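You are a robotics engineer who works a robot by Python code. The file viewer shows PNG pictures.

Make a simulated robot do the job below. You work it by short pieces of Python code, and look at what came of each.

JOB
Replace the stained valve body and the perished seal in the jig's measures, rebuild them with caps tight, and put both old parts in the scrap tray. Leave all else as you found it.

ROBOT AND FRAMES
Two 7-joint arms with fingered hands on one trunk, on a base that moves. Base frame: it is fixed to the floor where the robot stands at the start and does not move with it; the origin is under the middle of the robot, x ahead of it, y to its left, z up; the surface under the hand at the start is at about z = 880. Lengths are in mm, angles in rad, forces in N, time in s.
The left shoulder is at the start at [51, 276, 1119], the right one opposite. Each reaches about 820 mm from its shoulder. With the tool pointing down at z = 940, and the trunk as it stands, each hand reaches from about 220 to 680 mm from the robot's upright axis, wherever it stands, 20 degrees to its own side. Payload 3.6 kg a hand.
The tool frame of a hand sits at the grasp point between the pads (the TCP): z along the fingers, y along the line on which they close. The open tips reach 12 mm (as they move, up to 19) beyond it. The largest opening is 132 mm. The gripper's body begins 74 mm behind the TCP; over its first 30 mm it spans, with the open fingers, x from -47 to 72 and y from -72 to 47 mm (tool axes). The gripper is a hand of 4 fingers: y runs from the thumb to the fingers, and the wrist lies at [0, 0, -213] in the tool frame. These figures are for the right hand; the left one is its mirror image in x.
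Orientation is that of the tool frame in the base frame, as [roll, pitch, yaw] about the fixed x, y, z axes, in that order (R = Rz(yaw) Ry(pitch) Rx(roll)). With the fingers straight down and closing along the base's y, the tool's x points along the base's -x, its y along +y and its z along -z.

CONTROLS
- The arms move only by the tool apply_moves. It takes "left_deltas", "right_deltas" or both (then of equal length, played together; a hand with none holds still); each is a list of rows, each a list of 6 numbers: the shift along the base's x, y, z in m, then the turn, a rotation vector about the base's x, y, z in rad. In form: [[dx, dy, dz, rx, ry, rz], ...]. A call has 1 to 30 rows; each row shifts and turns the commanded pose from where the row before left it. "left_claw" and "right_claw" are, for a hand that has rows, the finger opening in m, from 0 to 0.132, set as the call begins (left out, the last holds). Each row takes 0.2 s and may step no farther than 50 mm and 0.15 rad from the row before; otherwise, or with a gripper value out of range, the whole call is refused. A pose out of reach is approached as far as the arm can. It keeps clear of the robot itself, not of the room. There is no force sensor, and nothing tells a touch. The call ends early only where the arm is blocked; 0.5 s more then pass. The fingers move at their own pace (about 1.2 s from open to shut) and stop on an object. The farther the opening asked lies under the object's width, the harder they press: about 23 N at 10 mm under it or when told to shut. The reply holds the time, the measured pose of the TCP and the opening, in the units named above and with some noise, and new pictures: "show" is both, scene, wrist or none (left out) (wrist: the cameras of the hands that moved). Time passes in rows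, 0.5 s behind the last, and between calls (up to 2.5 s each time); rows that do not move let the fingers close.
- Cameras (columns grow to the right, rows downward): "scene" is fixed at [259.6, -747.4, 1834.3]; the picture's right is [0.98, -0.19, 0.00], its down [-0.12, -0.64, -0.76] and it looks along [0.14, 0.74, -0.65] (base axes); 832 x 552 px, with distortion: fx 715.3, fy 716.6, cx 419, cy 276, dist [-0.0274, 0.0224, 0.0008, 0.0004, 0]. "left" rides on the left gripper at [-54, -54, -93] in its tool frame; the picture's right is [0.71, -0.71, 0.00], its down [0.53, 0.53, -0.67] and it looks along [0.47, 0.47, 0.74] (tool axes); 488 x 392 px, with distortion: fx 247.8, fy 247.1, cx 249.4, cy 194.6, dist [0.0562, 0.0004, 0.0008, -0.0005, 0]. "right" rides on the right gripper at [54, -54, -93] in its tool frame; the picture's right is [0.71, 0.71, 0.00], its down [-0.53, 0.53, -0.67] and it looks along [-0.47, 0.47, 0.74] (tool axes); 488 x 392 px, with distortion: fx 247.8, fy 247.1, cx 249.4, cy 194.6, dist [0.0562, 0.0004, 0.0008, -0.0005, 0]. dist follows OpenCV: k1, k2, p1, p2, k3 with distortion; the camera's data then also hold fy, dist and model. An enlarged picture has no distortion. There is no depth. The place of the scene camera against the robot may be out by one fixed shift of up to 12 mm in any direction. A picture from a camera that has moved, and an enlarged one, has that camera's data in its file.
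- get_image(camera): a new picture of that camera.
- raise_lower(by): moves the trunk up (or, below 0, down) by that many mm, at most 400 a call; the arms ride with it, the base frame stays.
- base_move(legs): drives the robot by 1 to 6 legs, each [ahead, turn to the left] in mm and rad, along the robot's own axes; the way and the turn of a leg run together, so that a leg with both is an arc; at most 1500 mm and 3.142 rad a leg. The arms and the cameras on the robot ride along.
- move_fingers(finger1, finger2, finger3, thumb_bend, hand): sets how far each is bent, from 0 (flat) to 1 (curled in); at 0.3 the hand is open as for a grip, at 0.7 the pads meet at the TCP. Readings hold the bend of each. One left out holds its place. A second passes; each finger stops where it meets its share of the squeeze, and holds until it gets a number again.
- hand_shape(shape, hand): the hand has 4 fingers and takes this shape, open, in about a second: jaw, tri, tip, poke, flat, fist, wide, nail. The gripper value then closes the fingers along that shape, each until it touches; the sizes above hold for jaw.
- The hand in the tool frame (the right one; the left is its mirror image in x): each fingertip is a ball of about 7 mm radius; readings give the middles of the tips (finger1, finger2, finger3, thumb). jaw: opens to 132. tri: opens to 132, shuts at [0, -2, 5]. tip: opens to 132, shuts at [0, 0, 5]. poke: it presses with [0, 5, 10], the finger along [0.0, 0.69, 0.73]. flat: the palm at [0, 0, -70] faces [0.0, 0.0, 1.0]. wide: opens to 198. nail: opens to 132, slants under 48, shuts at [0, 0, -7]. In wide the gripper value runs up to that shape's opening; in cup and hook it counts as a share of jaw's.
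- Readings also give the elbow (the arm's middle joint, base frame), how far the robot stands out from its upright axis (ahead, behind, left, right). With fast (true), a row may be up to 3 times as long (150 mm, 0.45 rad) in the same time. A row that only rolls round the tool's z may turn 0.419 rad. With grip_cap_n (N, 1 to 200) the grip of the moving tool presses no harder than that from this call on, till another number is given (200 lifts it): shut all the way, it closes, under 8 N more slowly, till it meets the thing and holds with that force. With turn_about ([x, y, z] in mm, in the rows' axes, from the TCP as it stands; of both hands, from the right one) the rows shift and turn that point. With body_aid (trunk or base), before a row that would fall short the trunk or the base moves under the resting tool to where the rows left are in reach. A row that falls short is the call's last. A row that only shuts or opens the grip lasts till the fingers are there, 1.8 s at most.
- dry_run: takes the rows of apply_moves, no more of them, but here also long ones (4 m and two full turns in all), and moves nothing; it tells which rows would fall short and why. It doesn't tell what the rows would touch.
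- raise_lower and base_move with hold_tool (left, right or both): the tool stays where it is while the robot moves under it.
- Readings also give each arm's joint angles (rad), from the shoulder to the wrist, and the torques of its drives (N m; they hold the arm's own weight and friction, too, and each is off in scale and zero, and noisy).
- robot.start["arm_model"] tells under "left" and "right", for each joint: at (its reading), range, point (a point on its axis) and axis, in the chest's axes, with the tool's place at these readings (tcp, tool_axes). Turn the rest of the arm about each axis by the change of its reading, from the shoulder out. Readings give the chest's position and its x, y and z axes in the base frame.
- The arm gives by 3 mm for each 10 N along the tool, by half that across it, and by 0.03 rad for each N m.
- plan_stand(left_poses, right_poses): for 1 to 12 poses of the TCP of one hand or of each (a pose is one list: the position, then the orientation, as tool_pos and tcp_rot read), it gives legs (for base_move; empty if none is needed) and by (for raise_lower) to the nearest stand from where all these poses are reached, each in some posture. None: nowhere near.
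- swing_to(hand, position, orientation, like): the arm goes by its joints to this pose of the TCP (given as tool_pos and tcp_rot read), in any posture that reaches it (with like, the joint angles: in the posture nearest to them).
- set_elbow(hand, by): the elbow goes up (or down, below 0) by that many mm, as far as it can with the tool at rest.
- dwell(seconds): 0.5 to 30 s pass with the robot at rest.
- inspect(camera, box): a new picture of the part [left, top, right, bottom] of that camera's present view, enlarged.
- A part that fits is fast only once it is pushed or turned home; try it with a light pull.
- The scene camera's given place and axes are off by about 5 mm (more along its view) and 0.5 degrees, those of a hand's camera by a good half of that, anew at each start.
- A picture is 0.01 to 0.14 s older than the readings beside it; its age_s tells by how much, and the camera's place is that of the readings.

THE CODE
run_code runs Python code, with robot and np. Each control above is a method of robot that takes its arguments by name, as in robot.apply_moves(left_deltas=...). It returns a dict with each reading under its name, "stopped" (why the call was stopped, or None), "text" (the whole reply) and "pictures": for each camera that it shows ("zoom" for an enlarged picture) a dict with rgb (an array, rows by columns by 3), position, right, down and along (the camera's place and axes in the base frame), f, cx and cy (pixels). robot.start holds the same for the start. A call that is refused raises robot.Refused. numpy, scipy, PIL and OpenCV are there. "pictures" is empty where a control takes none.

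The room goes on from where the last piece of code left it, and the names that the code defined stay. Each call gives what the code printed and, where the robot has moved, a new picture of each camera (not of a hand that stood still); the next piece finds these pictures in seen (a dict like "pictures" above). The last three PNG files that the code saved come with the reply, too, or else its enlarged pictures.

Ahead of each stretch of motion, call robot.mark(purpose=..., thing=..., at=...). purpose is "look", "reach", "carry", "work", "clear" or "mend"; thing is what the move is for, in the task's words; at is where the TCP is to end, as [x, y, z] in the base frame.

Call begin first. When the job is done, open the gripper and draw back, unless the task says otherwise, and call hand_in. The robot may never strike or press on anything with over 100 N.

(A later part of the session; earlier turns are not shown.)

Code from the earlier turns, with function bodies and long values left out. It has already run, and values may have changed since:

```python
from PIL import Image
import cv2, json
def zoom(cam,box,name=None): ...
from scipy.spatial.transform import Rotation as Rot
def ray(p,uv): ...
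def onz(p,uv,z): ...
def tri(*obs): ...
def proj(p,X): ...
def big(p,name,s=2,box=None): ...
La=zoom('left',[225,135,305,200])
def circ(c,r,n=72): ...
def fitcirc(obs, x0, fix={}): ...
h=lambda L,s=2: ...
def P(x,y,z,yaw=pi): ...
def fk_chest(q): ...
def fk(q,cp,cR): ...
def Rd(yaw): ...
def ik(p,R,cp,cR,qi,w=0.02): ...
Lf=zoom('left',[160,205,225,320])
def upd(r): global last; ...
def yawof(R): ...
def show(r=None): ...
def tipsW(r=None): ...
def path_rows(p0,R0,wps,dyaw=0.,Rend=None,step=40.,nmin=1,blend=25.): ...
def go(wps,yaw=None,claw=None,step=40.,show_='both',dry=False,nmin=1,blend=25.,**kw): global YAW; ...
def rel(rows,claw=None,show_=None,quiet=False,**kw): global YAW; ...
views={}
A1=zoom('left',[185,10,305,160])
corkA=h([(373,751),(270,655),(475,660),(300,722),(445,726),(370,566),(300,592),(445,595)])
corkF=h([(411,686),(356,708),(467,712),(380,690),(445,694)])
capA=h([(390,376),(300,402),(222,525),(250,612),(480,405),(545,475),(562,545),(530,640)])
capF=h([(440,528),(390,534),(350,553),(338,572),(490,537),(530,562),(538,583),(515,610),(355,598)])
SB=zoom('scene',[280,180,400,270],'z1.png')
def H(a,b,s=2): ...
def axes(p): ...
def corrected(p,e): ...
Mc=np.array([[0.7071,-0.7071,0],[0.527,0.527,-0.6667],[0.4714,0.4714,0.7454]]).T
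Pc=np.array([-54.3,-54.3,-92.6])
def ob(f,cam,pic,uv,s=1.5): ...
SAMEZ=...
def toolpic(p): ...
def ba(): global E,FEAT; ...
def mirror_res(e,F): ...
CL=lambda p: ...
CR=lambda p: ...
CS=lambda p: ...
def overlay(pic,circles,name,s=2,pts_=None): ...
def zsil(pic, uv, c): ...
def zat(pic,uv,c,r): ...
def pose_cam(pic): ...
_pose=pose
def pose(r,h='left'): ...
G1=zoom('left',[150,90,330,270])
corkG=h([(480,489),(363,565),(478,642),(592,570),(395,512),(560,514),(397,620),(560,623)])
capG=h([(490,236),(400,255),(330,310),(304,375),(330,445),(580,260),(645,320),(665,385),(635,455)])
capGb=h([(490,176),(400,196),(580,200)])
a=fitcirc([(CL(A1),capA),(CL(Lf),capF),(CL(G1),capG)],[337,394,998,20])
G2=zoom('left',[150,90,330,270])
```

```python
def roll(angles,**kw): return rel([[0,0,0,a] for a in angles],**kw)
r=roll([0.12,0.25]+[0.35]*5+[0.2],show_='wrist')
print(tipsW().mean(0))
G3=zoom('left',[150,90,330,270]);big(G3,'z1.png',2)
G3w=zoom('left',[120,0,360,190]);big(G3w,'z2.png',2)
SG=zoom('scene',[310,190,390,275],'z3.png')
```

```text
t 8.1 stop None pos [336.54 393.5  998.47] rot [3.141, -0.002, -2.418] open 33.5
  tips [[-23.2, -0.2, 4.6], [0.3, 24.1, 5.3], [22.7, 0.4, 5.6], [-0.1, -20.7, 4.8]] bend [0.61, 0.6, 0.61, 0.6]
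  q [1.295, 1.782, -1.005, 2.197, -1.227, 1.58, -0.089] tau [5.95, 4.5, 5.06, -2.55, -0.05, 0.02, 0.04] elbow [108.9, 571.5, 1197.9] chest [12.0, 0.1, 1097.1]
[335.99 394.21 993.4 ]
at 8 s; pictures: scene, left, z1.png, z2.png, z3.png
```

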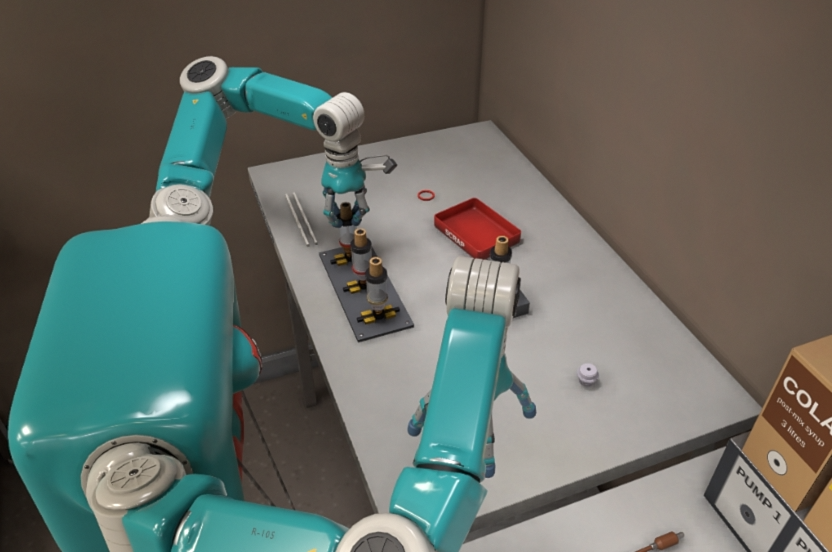

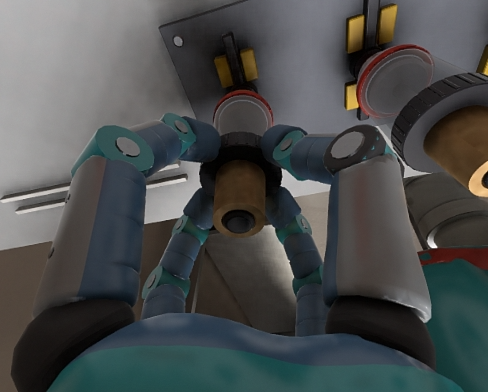

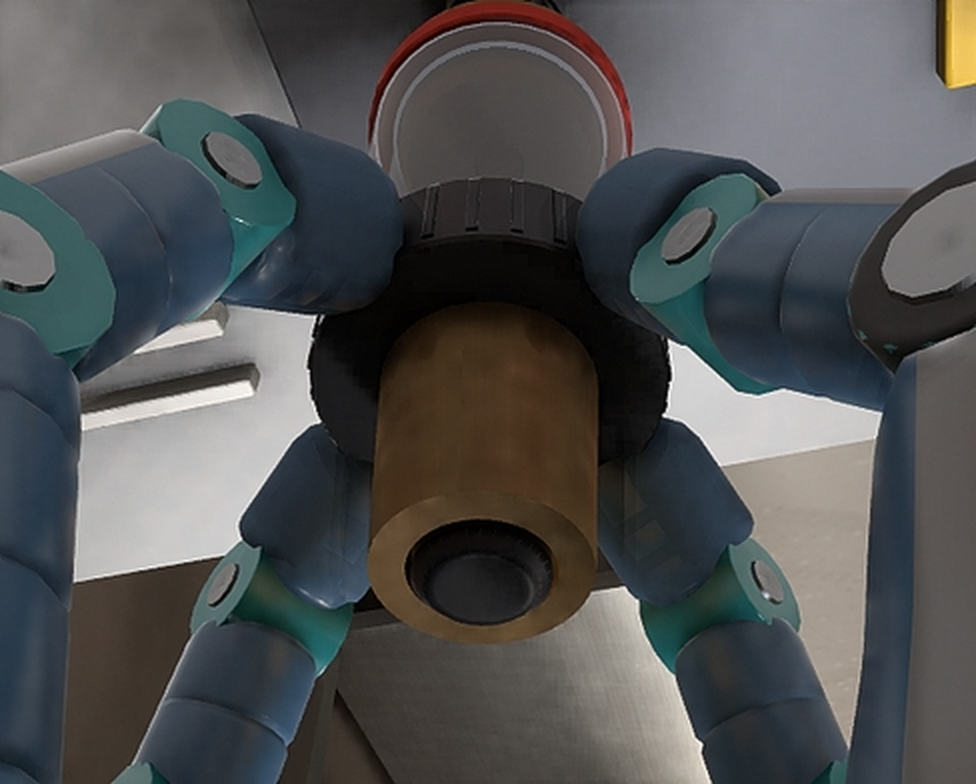

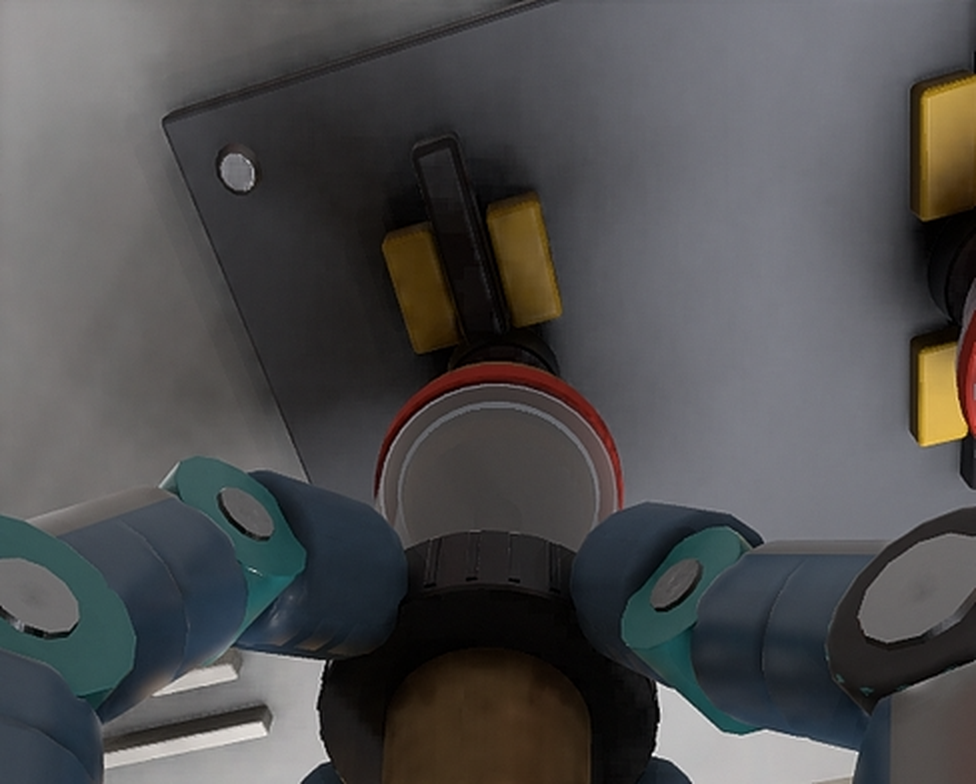

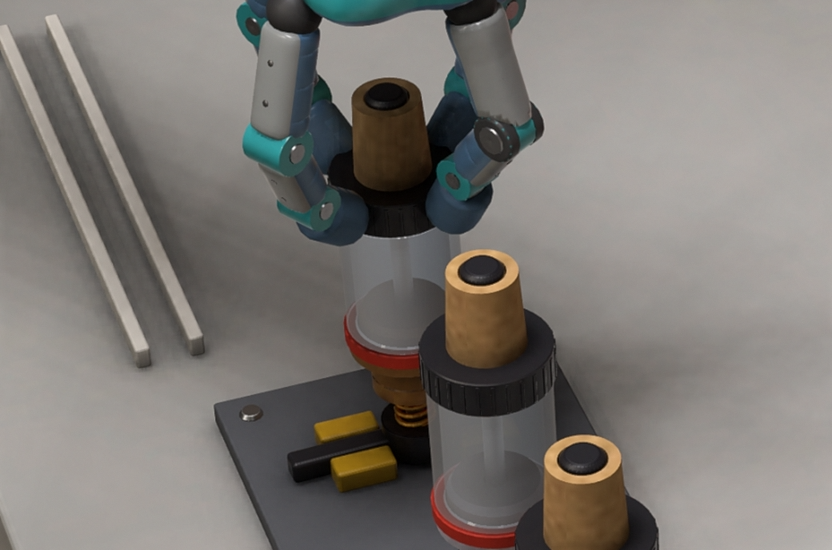

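```python
views['g3']=dict(r=r)
r=rel([[0,0,1.0,0.14]]+[[0,0,0,a] for a in [0.3]+[0.37]*6+[0.2]]+[[0,0,2],[0,0,2.5]],show_='wrist')
print(tipsW().mean(0))
G4=zoom('left',[150,90,330,270]);big(G4,'z1.png',2)
G4w=zoom('left',[120,0,360,190]);big(G4w,'z2.png',2)
SG4=zoom('scene',[310,190,390,275],'z3.png')
```

```text
t 10.7 stop None pos [ 336.71  394.53 1004.15] rot [-3.136, -0.004, 0.434] open 33.5
  tips [[-23.2, -0.2, 4.6], [0.3, 24.1, 5.3], [22.7, 0.4, 5.6], [-0.1, -20.7, 4.8]] bend [0.61, 0.6, 0.61, 0.6]
  q [1.349, 1.782, -1.049, 2.197, -1.225, 1.587, 2.768] tau [7.0, 3.42, 5.86, -2.65, -0.07, 0.13, -0.05] elbow [108.7, 569.6, 1204.3] chest [11.7, 0.1, 1097.5]
[337.02 393.7  999.08]
at 11 s; pictures: scene, left, z1.png, z2.png, z3.png
```

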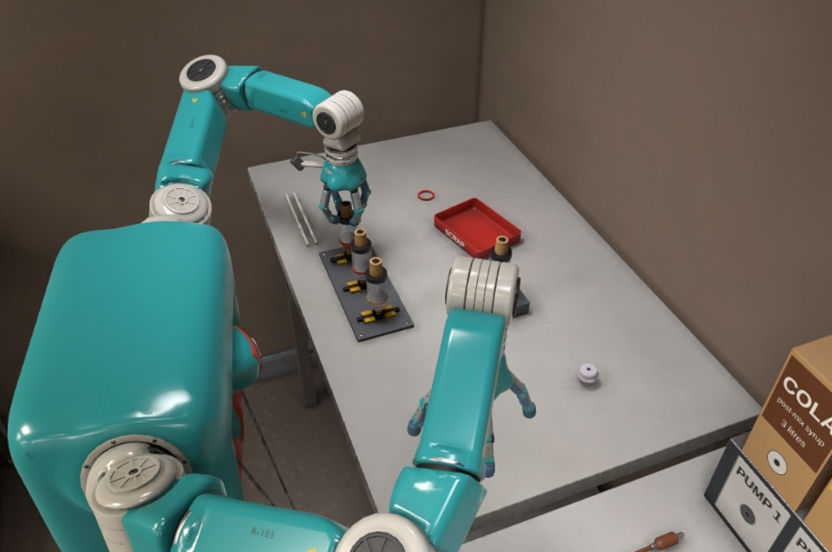

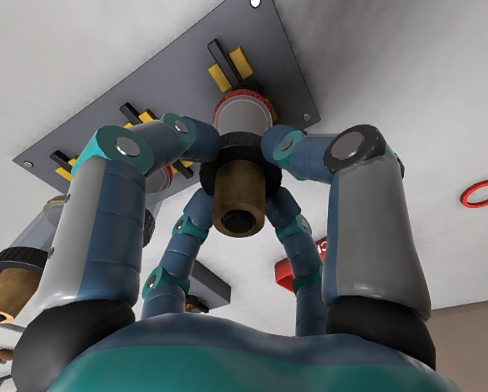

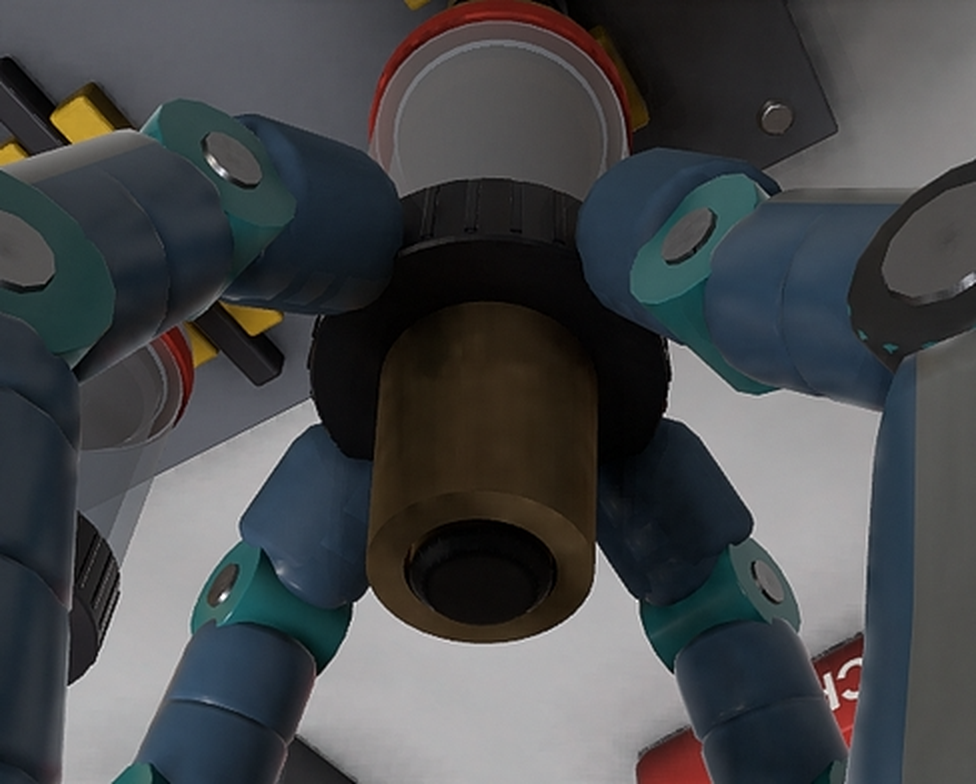

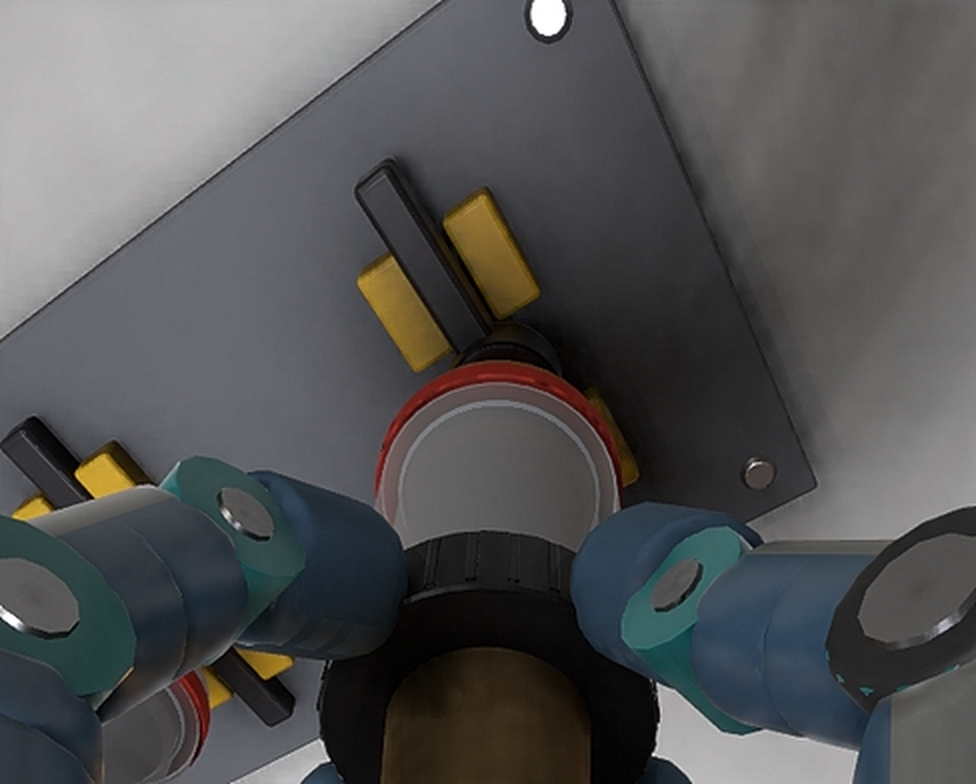

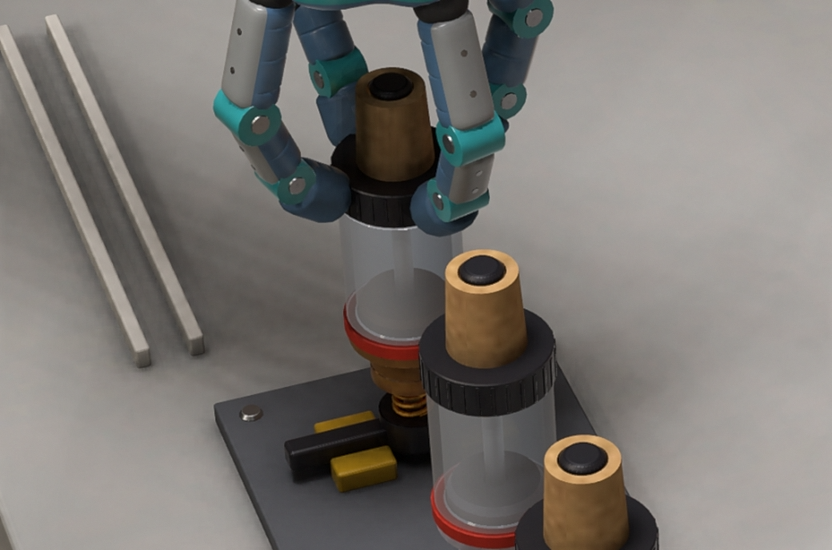

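```python
G4a=zoom('left',[0,120,100,200]);big(G4a,'z1.png',2)
G4b=zoom('left',[428,165,488,225]);big(G4b,'z2.png',2)
G4c=zoom('left',[170,230,330,330]);big(G4c,'z3.png',2)
```

```text
at 11 s; pictures: z1.png, z2.png, z3.png
```

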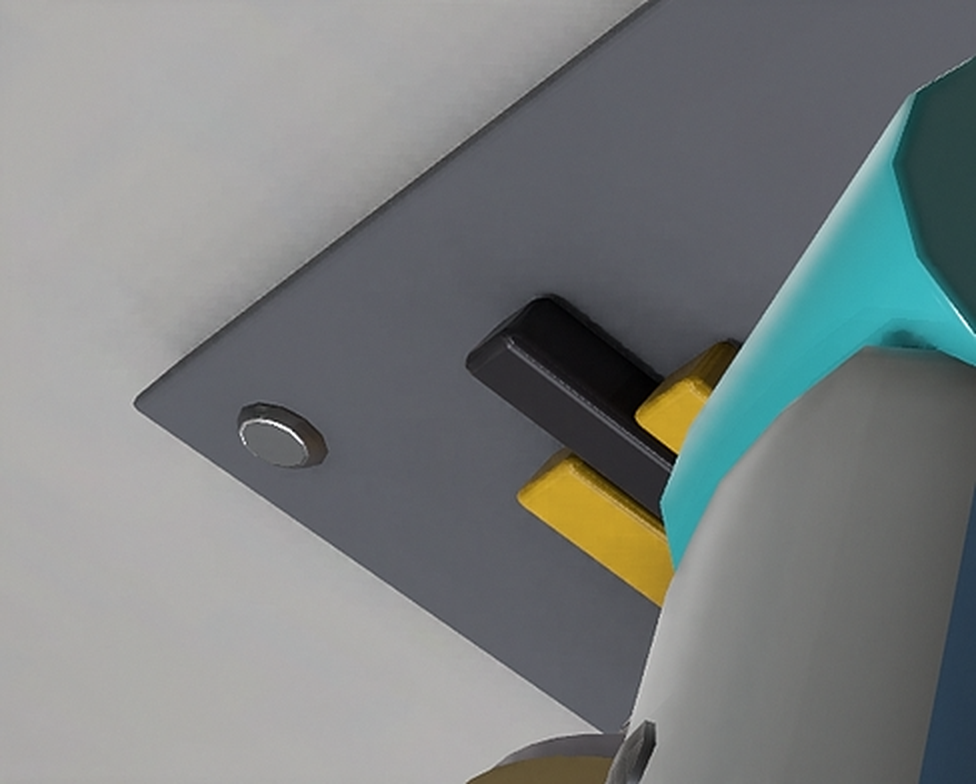

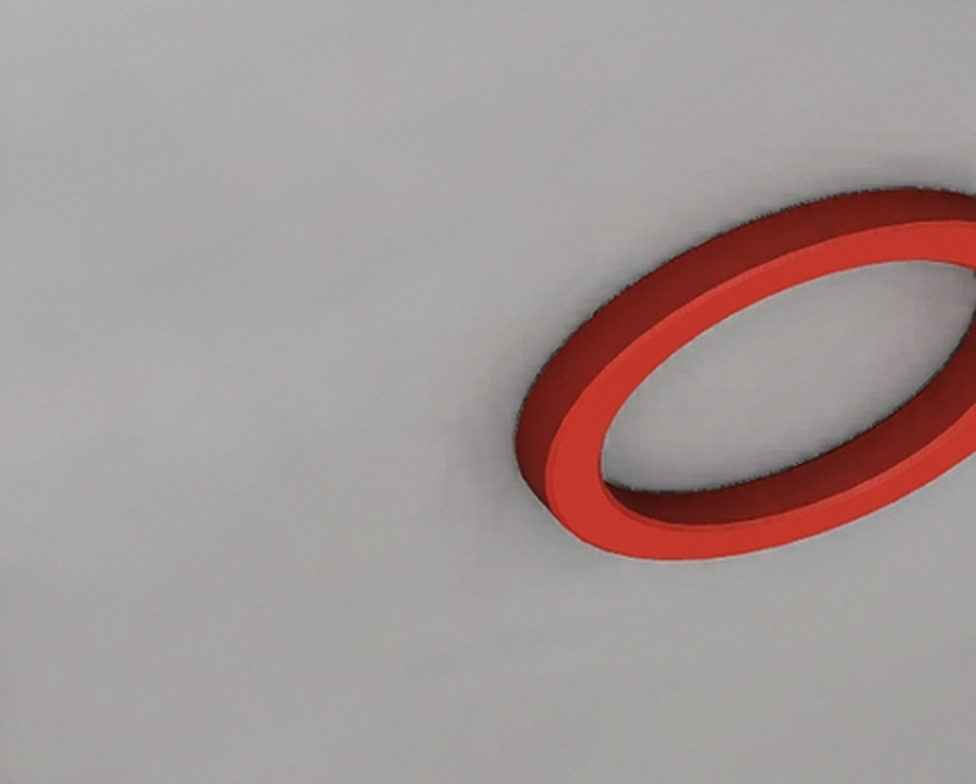

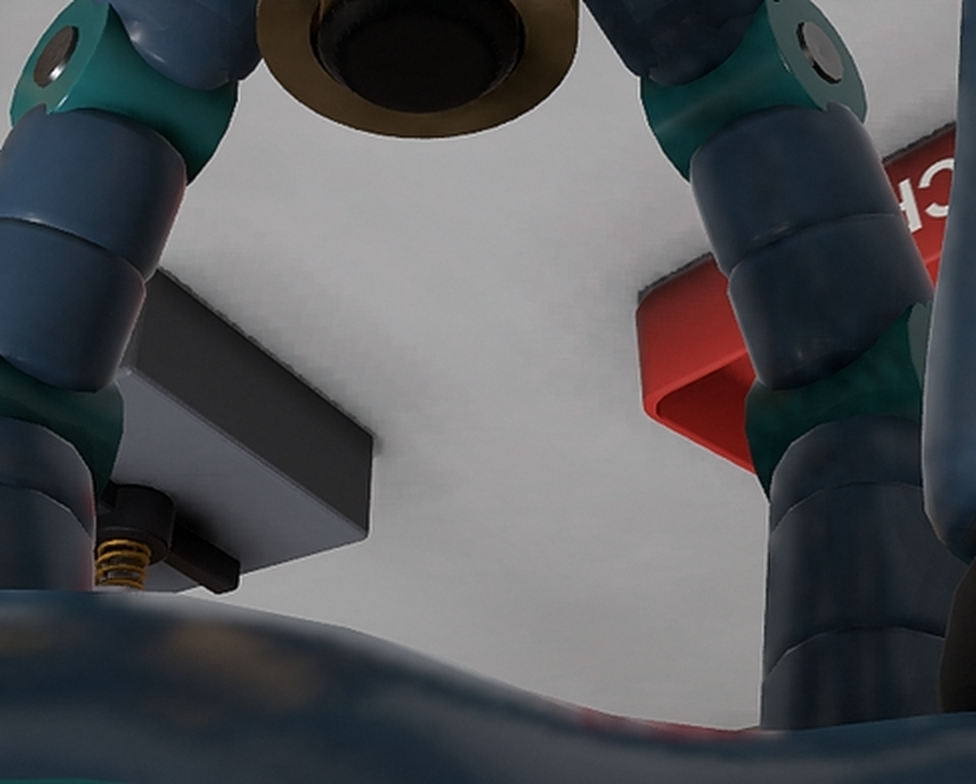

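```python
ob('sFR','L',G3w,H(237,172));ob('sFR','L',G4w,H(759,473));ob('sFL','L',G4w,H(548,17));ob('sNL','L',G4a,H(274,442))
ob('cFR','L',G3w,H(165,122));ob('cFR','L',G4w,H(817,485));ob('yF2','L',G4w,H(492,253));ob('spareseal','L',G4b,H(797,392),4)
ob('corkF','L',G1,H(477,564),3)
SAMEZ+= [('sFR','sFL'),('cFR','cFL')]
ba()
robot.mark(purpose='work',thing='cap of the measure with the stained valve body',at=[337,394.4,1000])
rel([[0,0,-2],[0,0,-2]])
rel([[0,0,0]],claw=54)
r=roll([-0.2]+[-0.4]*12+[-0.25],show_='wrist')
G5=zoom('left',[150,90,330,270]);big(G5,'z1.png',2)
SG5=zoom('scene',[310,190,390,275],'z3.png')
```

```text
cost 36.09163332711834 n 172
L [3.07 3.3  2.74] [ 0.23  0.22 -0.32] +- [0.46 1.   1.17] [0.16 0.15 0.13]
R [ 1.02  0.49 -2.02] [-0.29  0.    0.28] +- [2.36 2.1  2.69] [0.23 0.22 0.24]
S [8.62 2.73 4.64] [-0.22 -0.21 -0.2 ] +- [3.95 3.83 4.89] [0.16 0.16 0.17]
body [705.08   6.2  905.88] [4.05 5.19 6.52]
cFL [275.5  427.94 888.68] [0.73 0.98 1.73]
cFR [382.25 448.03 888.7 ] [0.65 0.72 1.74]
corkF [ 337.35  394.17 1024.34] [0.56 0.61 1.27]
corkM [ 353.98  305.95 1024.22] [0.58 0.59 1.25]
corkN [ 370.7   217.09 1024.26] [0.65 0.75 1.27]
rodA [254.13 460.19 889.39] [0.81 1.28 1.9 ]
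rodA2 [217.32 655.43 889.37] [1.23 2.4  1.94]
rodB [271.43 463.88 889.4 ] [0.79 1.31 1.9 ]
sFL [286.55 420.17 891.04] [0.59 0.62 1.46]
sFR [374.65 437.03 890.99] [0.62 0.65 1.51]
sNL [332.8  174.03 891.13] [0.69 0.98 1.44]
sNR [421.38 191.   891.08] [0.84 1.1  1.49]
spareseal [535.66 600.09 885.2 ] [1.43 1.61 2.12]
yF1 [318.71 381.15 897.05] [0.65 0.72 1.48]
yF2 [314.81 400.03 897.05] [0.58 0.59 1.48]
yN1 [352.35 204.48 897.09] [0.66 0.85 1.49]
yN2 [348.62 223.29 897.1 ] [0.7  1.21 1.54]
yN3 [392.2  212.53 897.17] [0.66 0.85 1.53]
t 11.3 stop None pos [337.8 393.7 999.6] rot [-3.138, -0.004, 0.434] open 33.5
  tips [[-23.2, -0.2, 4.6], [0.3, 24.1, 5.3], [22.7, 0.4, 5.6], [-0.1, -20.7, 4.8]] bend [0.61, 0.6, 0.61, 0.6]
  q [1.34, 1.784, -1.054, 2.201, -1.23, 1.576, 2.766] tau [5.91, 3.74, 5.07, -2.27, -0.12, -0.05, 0.0] elbow [107.1, 568.9, 1202.6] chest [11.8, 0.1, 1097.5]
t 12.5 stop None pos [ 337.7  393.7 1000.1] rot [-3.138, -0.004, 0.434] open 53.9
  tips [[-33.5, -0.1, 4.5], [0.3, 32.3, 4.6], [32.9, 0.8, 5.3], [-0.3, -33.6, 6.2]] bend [0.54, 0.54, 0.54, 0.54]
  q [1.342, 1.785, -1.052, 2.201, -1.23, 1.576, 2.766] tau [6.41, 3.09, 5.29, -1.93, -0.14, 0.04, 0.0] elbow [107.1, 568.9, 1202.6] chest [11.7, -0.0, 1097.5]
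t 15.8 stop None pos [337.74 394.32 999.49] rot [-3.138, -0.004, 1.472] open 53.8
  tips [[-33.5, -0.1, 4.5], [0.3, 32.3, 4.6], [33.6, 0.2, 5.2], [-0.3, -33.6, 6.2]] bend [0.54, 0.54, 0.54, 0.54]
  q [1.293, 1.778, -0.998, 2.197, -1.229, 1.588, -2.477] tau [5.44, 4.13, 5.28, -1.69, -0.2, -0.05, -0.03] elbow [108.9, 573.1, 1200.0] chest [10.5, 0.5, 1097.9]
at 16 s; pictures: scene, left, z1.png, z3.png
```

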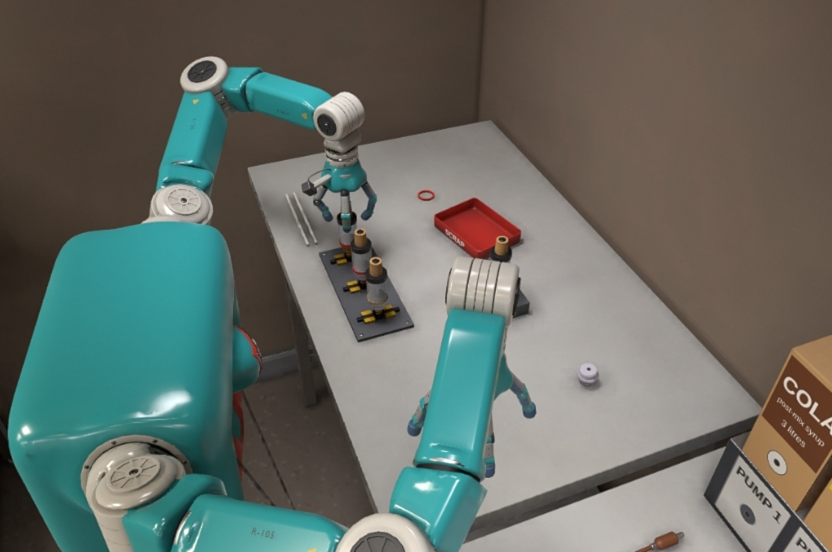

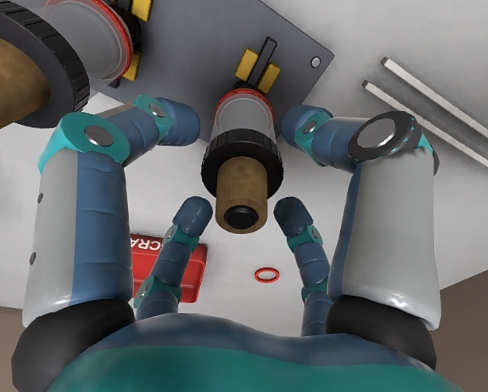

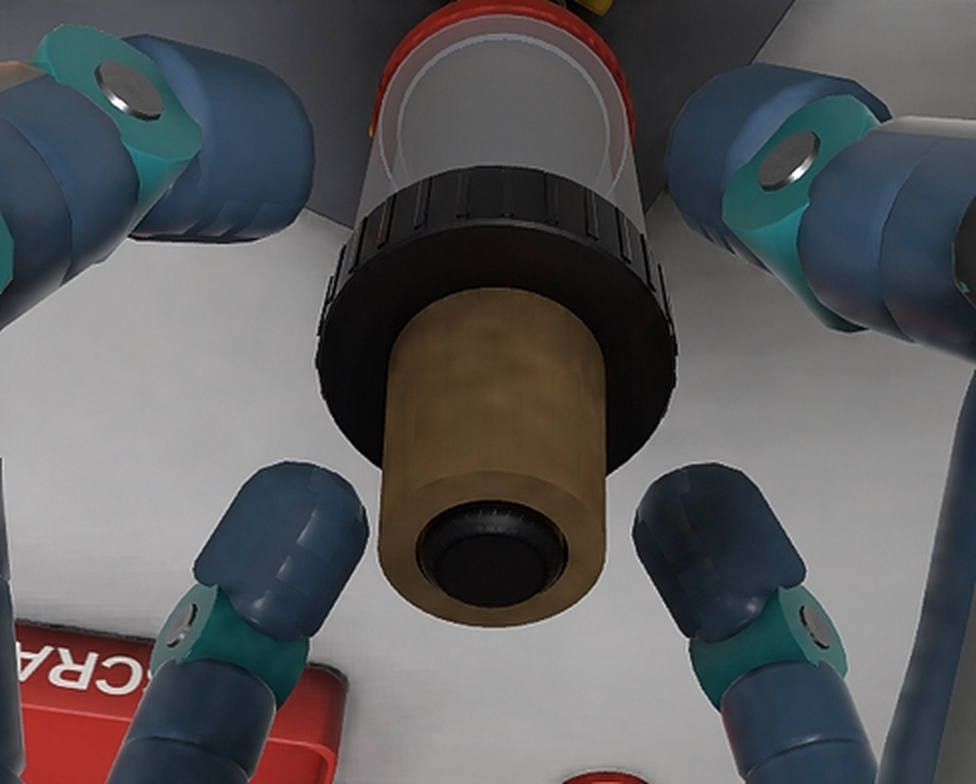

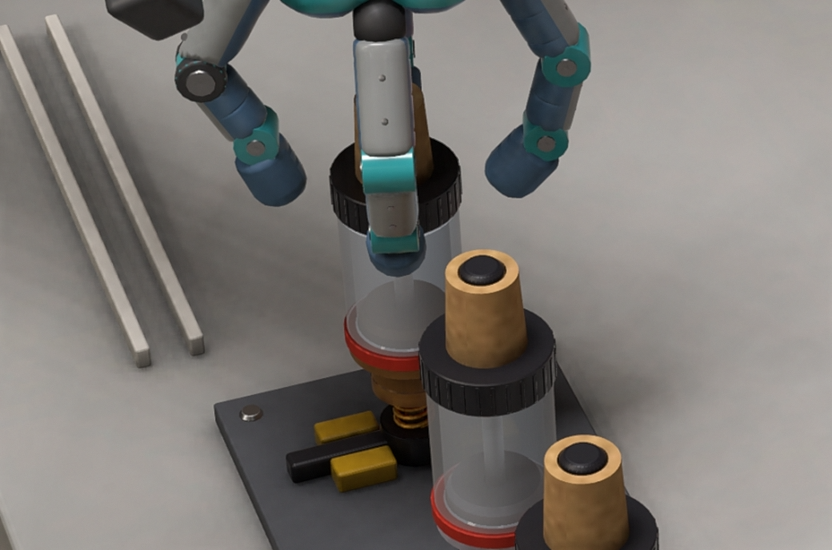

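```python
SB2=zoom('scene',[280,180,400,270])
box=(380,130,540,500)
ims=[Image.fromarray(p['rgb']).crop(box).resize((480,1110),Image.LANCZOS) for p in (SB,SB2)]
W=Image.new('RGB',(960,1110));W.paste(ims[0],(0,0));W.paste(ims[1],(480,0));W.save('z1.png')
ims=[Image.fromarray(p['rgb']).crop((150,0,350,330)).resize((400,660),Image.LANCZOS) for p in (G1,G2,G3,G4,G5)]
W=Image.new('RGB',(2000,660))
for i,m in enumerate(ims): W.paste(m.point(lambda v:255*(v/255)**0.6),(400*i,0))
W.save('z2.png')
```

```text
at 16 s; pictures: z1.png, z2.png
```

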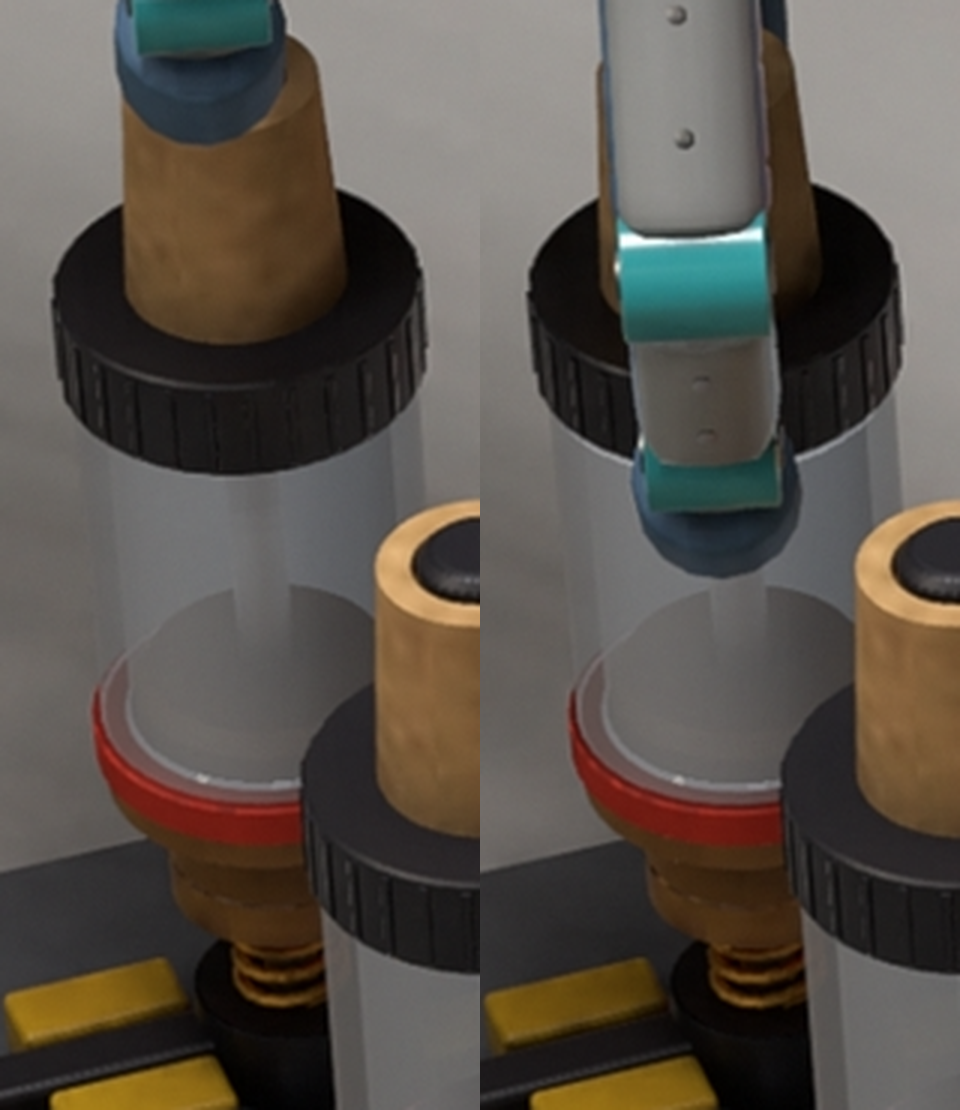

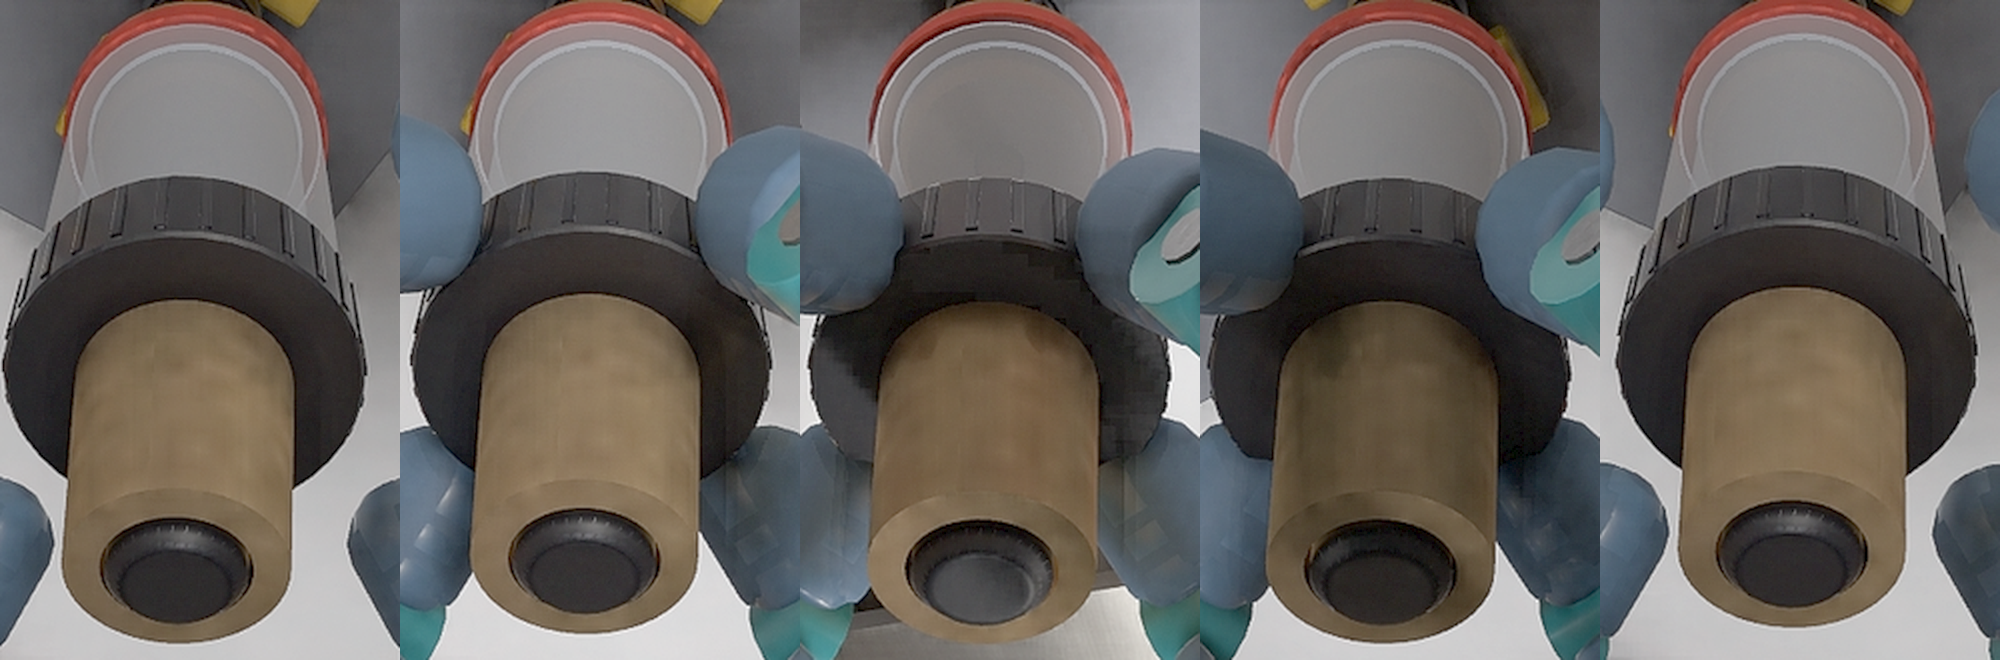

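```python
robot.mark(purpose='work',thing='cap of the measure with the stained valve body',at=[337,394.4,1004])
rel([[-0.5,0,0.7],[0,0,0]],claw=0,grip_cap_n=14)
r=rel([[0,0,0,a] for a in [0.15,0.3]+[0.38]*12+[0.25]]+[[0,0,2],[0,0,2]],show_='wrist')
print(tipsW().mean(0))
G6=zoom('left',[150,90,330,270]);big(G6,'z1.png',2)
SG6=zoom('scene',[310,190,390,275],'z3.png')
```

```text
t 17.1 stop None pos [ 336.3  394.2 1000.5] rot [-3.138, -0.004, 1.472] open 35.8
  tips [[-22.9, -0.8, 5.5], [0.1, 23.9, 4.4], [22.7, -0.5, 4.5], [0.5, -23.3, 4.2]] bend [0.6, 0.6, 0.6, 0.59]
  q [1.295, 1.778, -0.997, 2.197, -1.225, 1.592, -2.475] tau [6.19, 3.96, 5.45, -2.16, -0.16, -0.02, -0.01] elbow [108.9, 573.1, 1200.0] chest [10.4, 0.5, 1097.9]
t 21.0 stop None pos [ 337.18  393.44 1003.67] rot [-3.14, 0.0, 0.446] open 36.2
  tips [[-22.9, -0.8, 5.5], [0.1, 23.9, 4.4], [22.7, -0.5, 4.5], [0.5, -23.3, 4.2]] bend [0.6, 0.6, 0.6, 0.59]
  q [1.382, 1.785, -1.093, 2.199, -1.22, 1.578, 2.777] tau [7.01, 3.88, 5.29, -2.0, -0.04, 0.1, 0.11] elbow [109.4, 572.0, 1206.3] chest [12.0, -0.2, 1100.3]
[337.2  393.64 999.02]
at 21 s; pictures: scene, left, z1.png, z3.png
```

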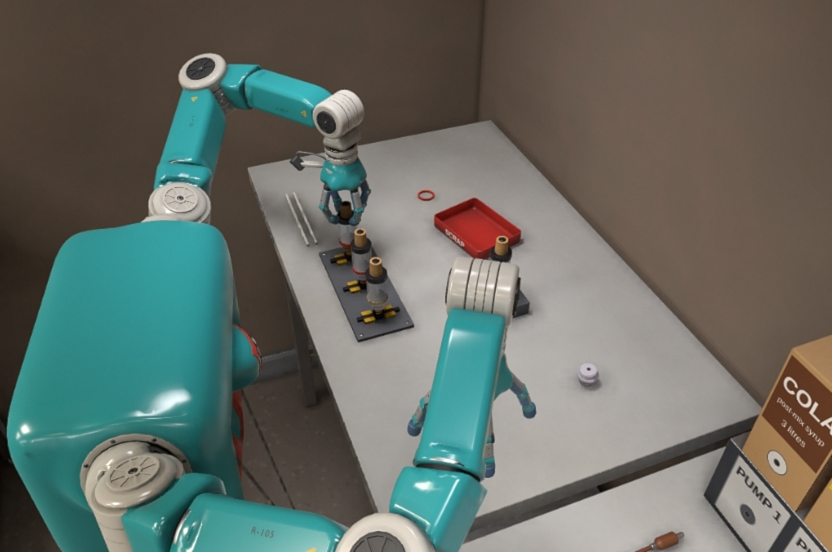

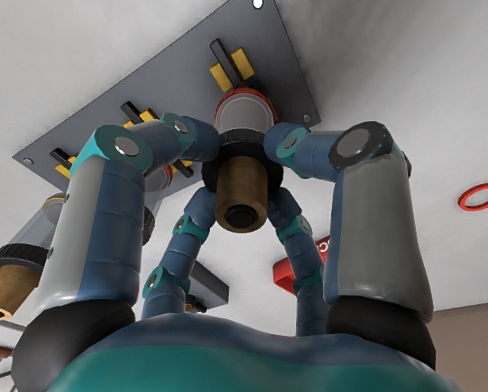

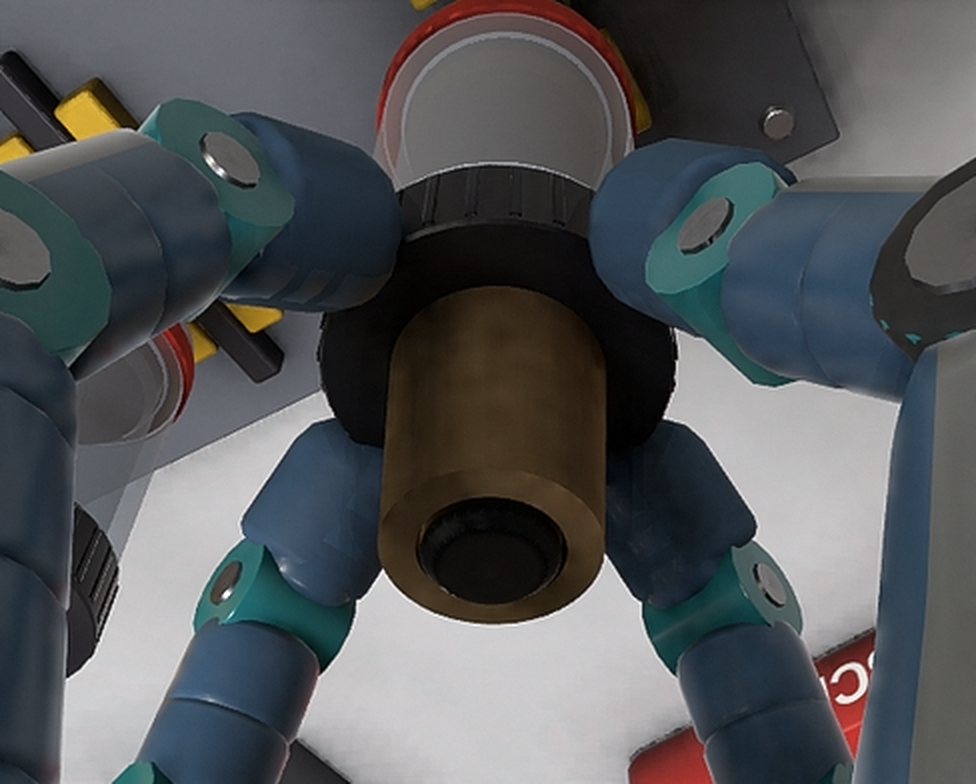

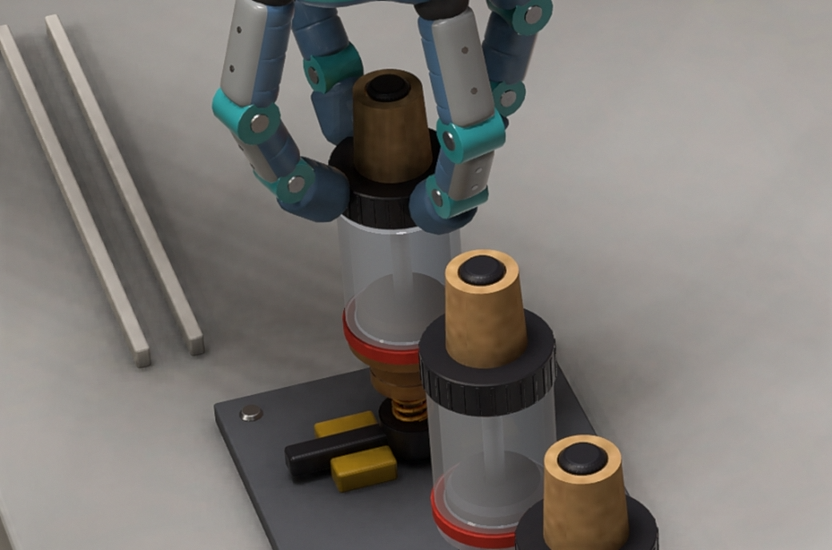

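```python
def shift(pa,pb,box,m=14):
    a=cv2.cvtColor(pa['rgb'],cv2.COLOR_RGB2GRAY).astype(np.float32);b=cv2.cvtColor(pb['rgb'],cv2.COLOR_RGB2GRAY).astype(np.float32)
    l,t,r_,bt=box;T=a[t:bt,l:r_];S=b[t-m:bt+m,l-m:r_+m]
    c=cv2.matchTemplate(S,T,cv2.TM_CCOEFF_NORMED);y,x=np.unravel_index(c.argmax(),c.shape)
    f=lambda u,v,w:0.5*(u-w)/(u-2*v+w)
    try: return np.array([x-m+f(*c[y,x-1:x+2]),y-m+f(*c[y-1:y+2,x]),c.max()])
    except Exception: return np.array([x-m,y-m,c.max()])
def state(p): return 'cork',shift(SG,p,(358,80,418,125)),'seal',shift(SG,p,(345,335,412,385)),'spring',shift(SG,p,(385,400,425,435))
for p in (SG4,SG6): print(*state(p))
rel([[0,0,-1.3],[0,0,-1.2]],quiet=True)
rel([[0,0,0]],claw=52,quiet=True)
roll([-0.2]+[-0.4]*12+[-0.25],quiet=True)
rel([[0,0,0],[0,0,0]],claw=0,quiet=True)
r=rel([[0,0,2.5,0.14]]+[[0,0,0,a] for a in [0.3]+[0.38]*4+[0.25]],show_='wrist')
SG7=zoom('scene',[310,190,390,275],'z3.png');print(*state(SG7))
```

```text
cork [  4.47 -10.25   0.78] seal [ 1.09 -9.12  0.9 ] spring [ -1.98 -10.14   0.97]
cork [ 1.9  -8.61  0.82] seal [-0.63 -5.07  0.94] spring [-2.   -5.34  0.95]
t 29.3 stop None pos [ 337.06  394.05 1004.17] rot [-3.14, -0.006, -2.597] open 32.8
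  tips [[-21.6, 0.5, 4.0], [-0.2, 23.8, 5.1], [22.2, 0.4, 5.2], [0.5, -21.5, 5.4]] bend [0.6, 0.59, 0.6, 0.61]
  q [1.335, 1.785, -1.028, 2.189, -1.208, 1.593, -0.271] tau [6.48, 3.92, 5.33, -1.9, -0.08, 0.04, 0.07] elbow [106.5, 571.5, 1199.1] chest [10.9, -0.3, 1097.4]
cork [-1.95 -8.09  0.95] seal [-1.54 -3.05  0.94] spring [-2.12 -2.66  0.95]
at 29 s; pictures: scene, left, z3.png
```

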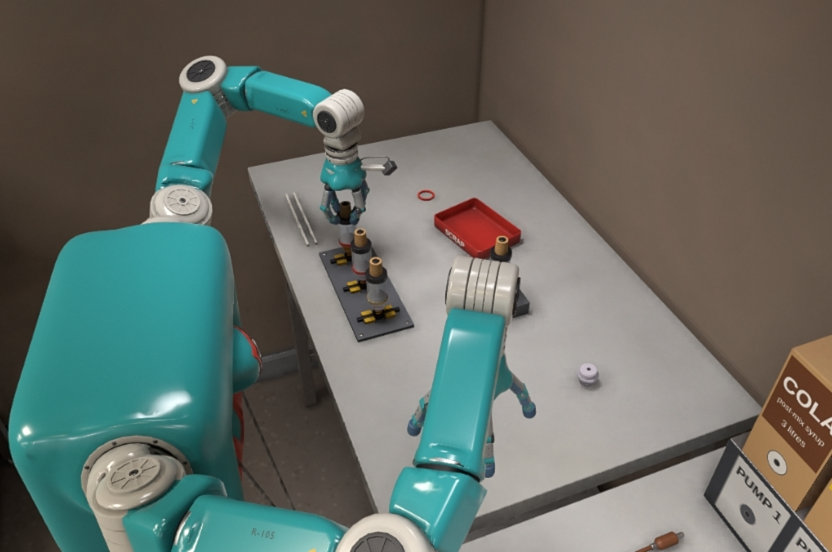

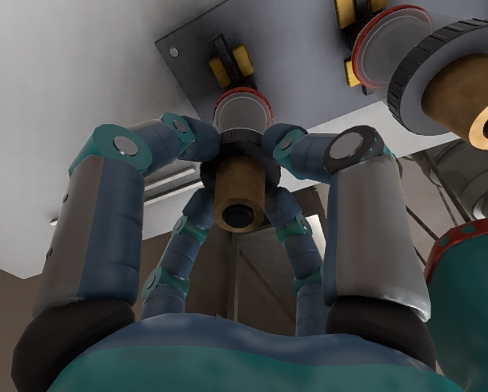

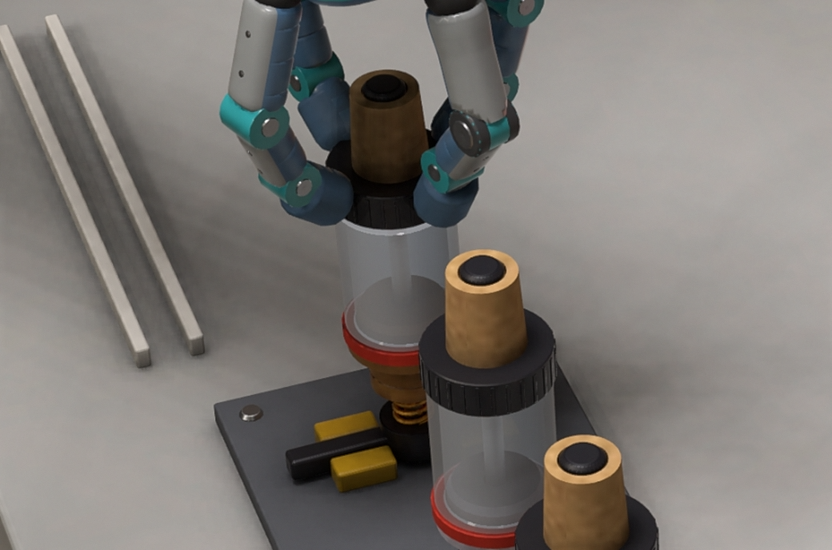

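```python
r=rel([[0,0,1.2,0.14]]+[[0,0,0,a] for a in [0.3]+[0.39]*6+[0.27]],show_='wrist')
SG8=zoom('scene',[310,190,390,275],'z3.png');print(*state(SG8))
G8=zoom('left',[150,90,330,270]);big(G8,'z1.png',2)
```

```text
t 31.5 stop None pos [ 337.39  393.98 1008.08] rot [-3.139, -0.01, 0.462] open 30.2
  tips [[-20.3, -0.1, 3.8], [-0.1, 21.4, 5.4], [19.6, -0.7, 4.1], [-0.1, -18.9, 4.1]] bend [0.62, 0.62, 0.62, 0.62]
  q [1.407, 1.791, -1.094, 2.197, -1.213, 1.59, 2.793] tau [4.39, 2.09, 4.02, -1.67, -0.03, 0.15, 0.03] elbow [109.4, 569.6, 1205.1] chest [10.8, -0.5, 1097.5]
cork [ 2.93 -1.64  0.74] seal [0.86 2.05 0.95] spring [-0.53  1.35  0.93]
at 32 s; pictures: scene, left, z3.png, z1.png
```

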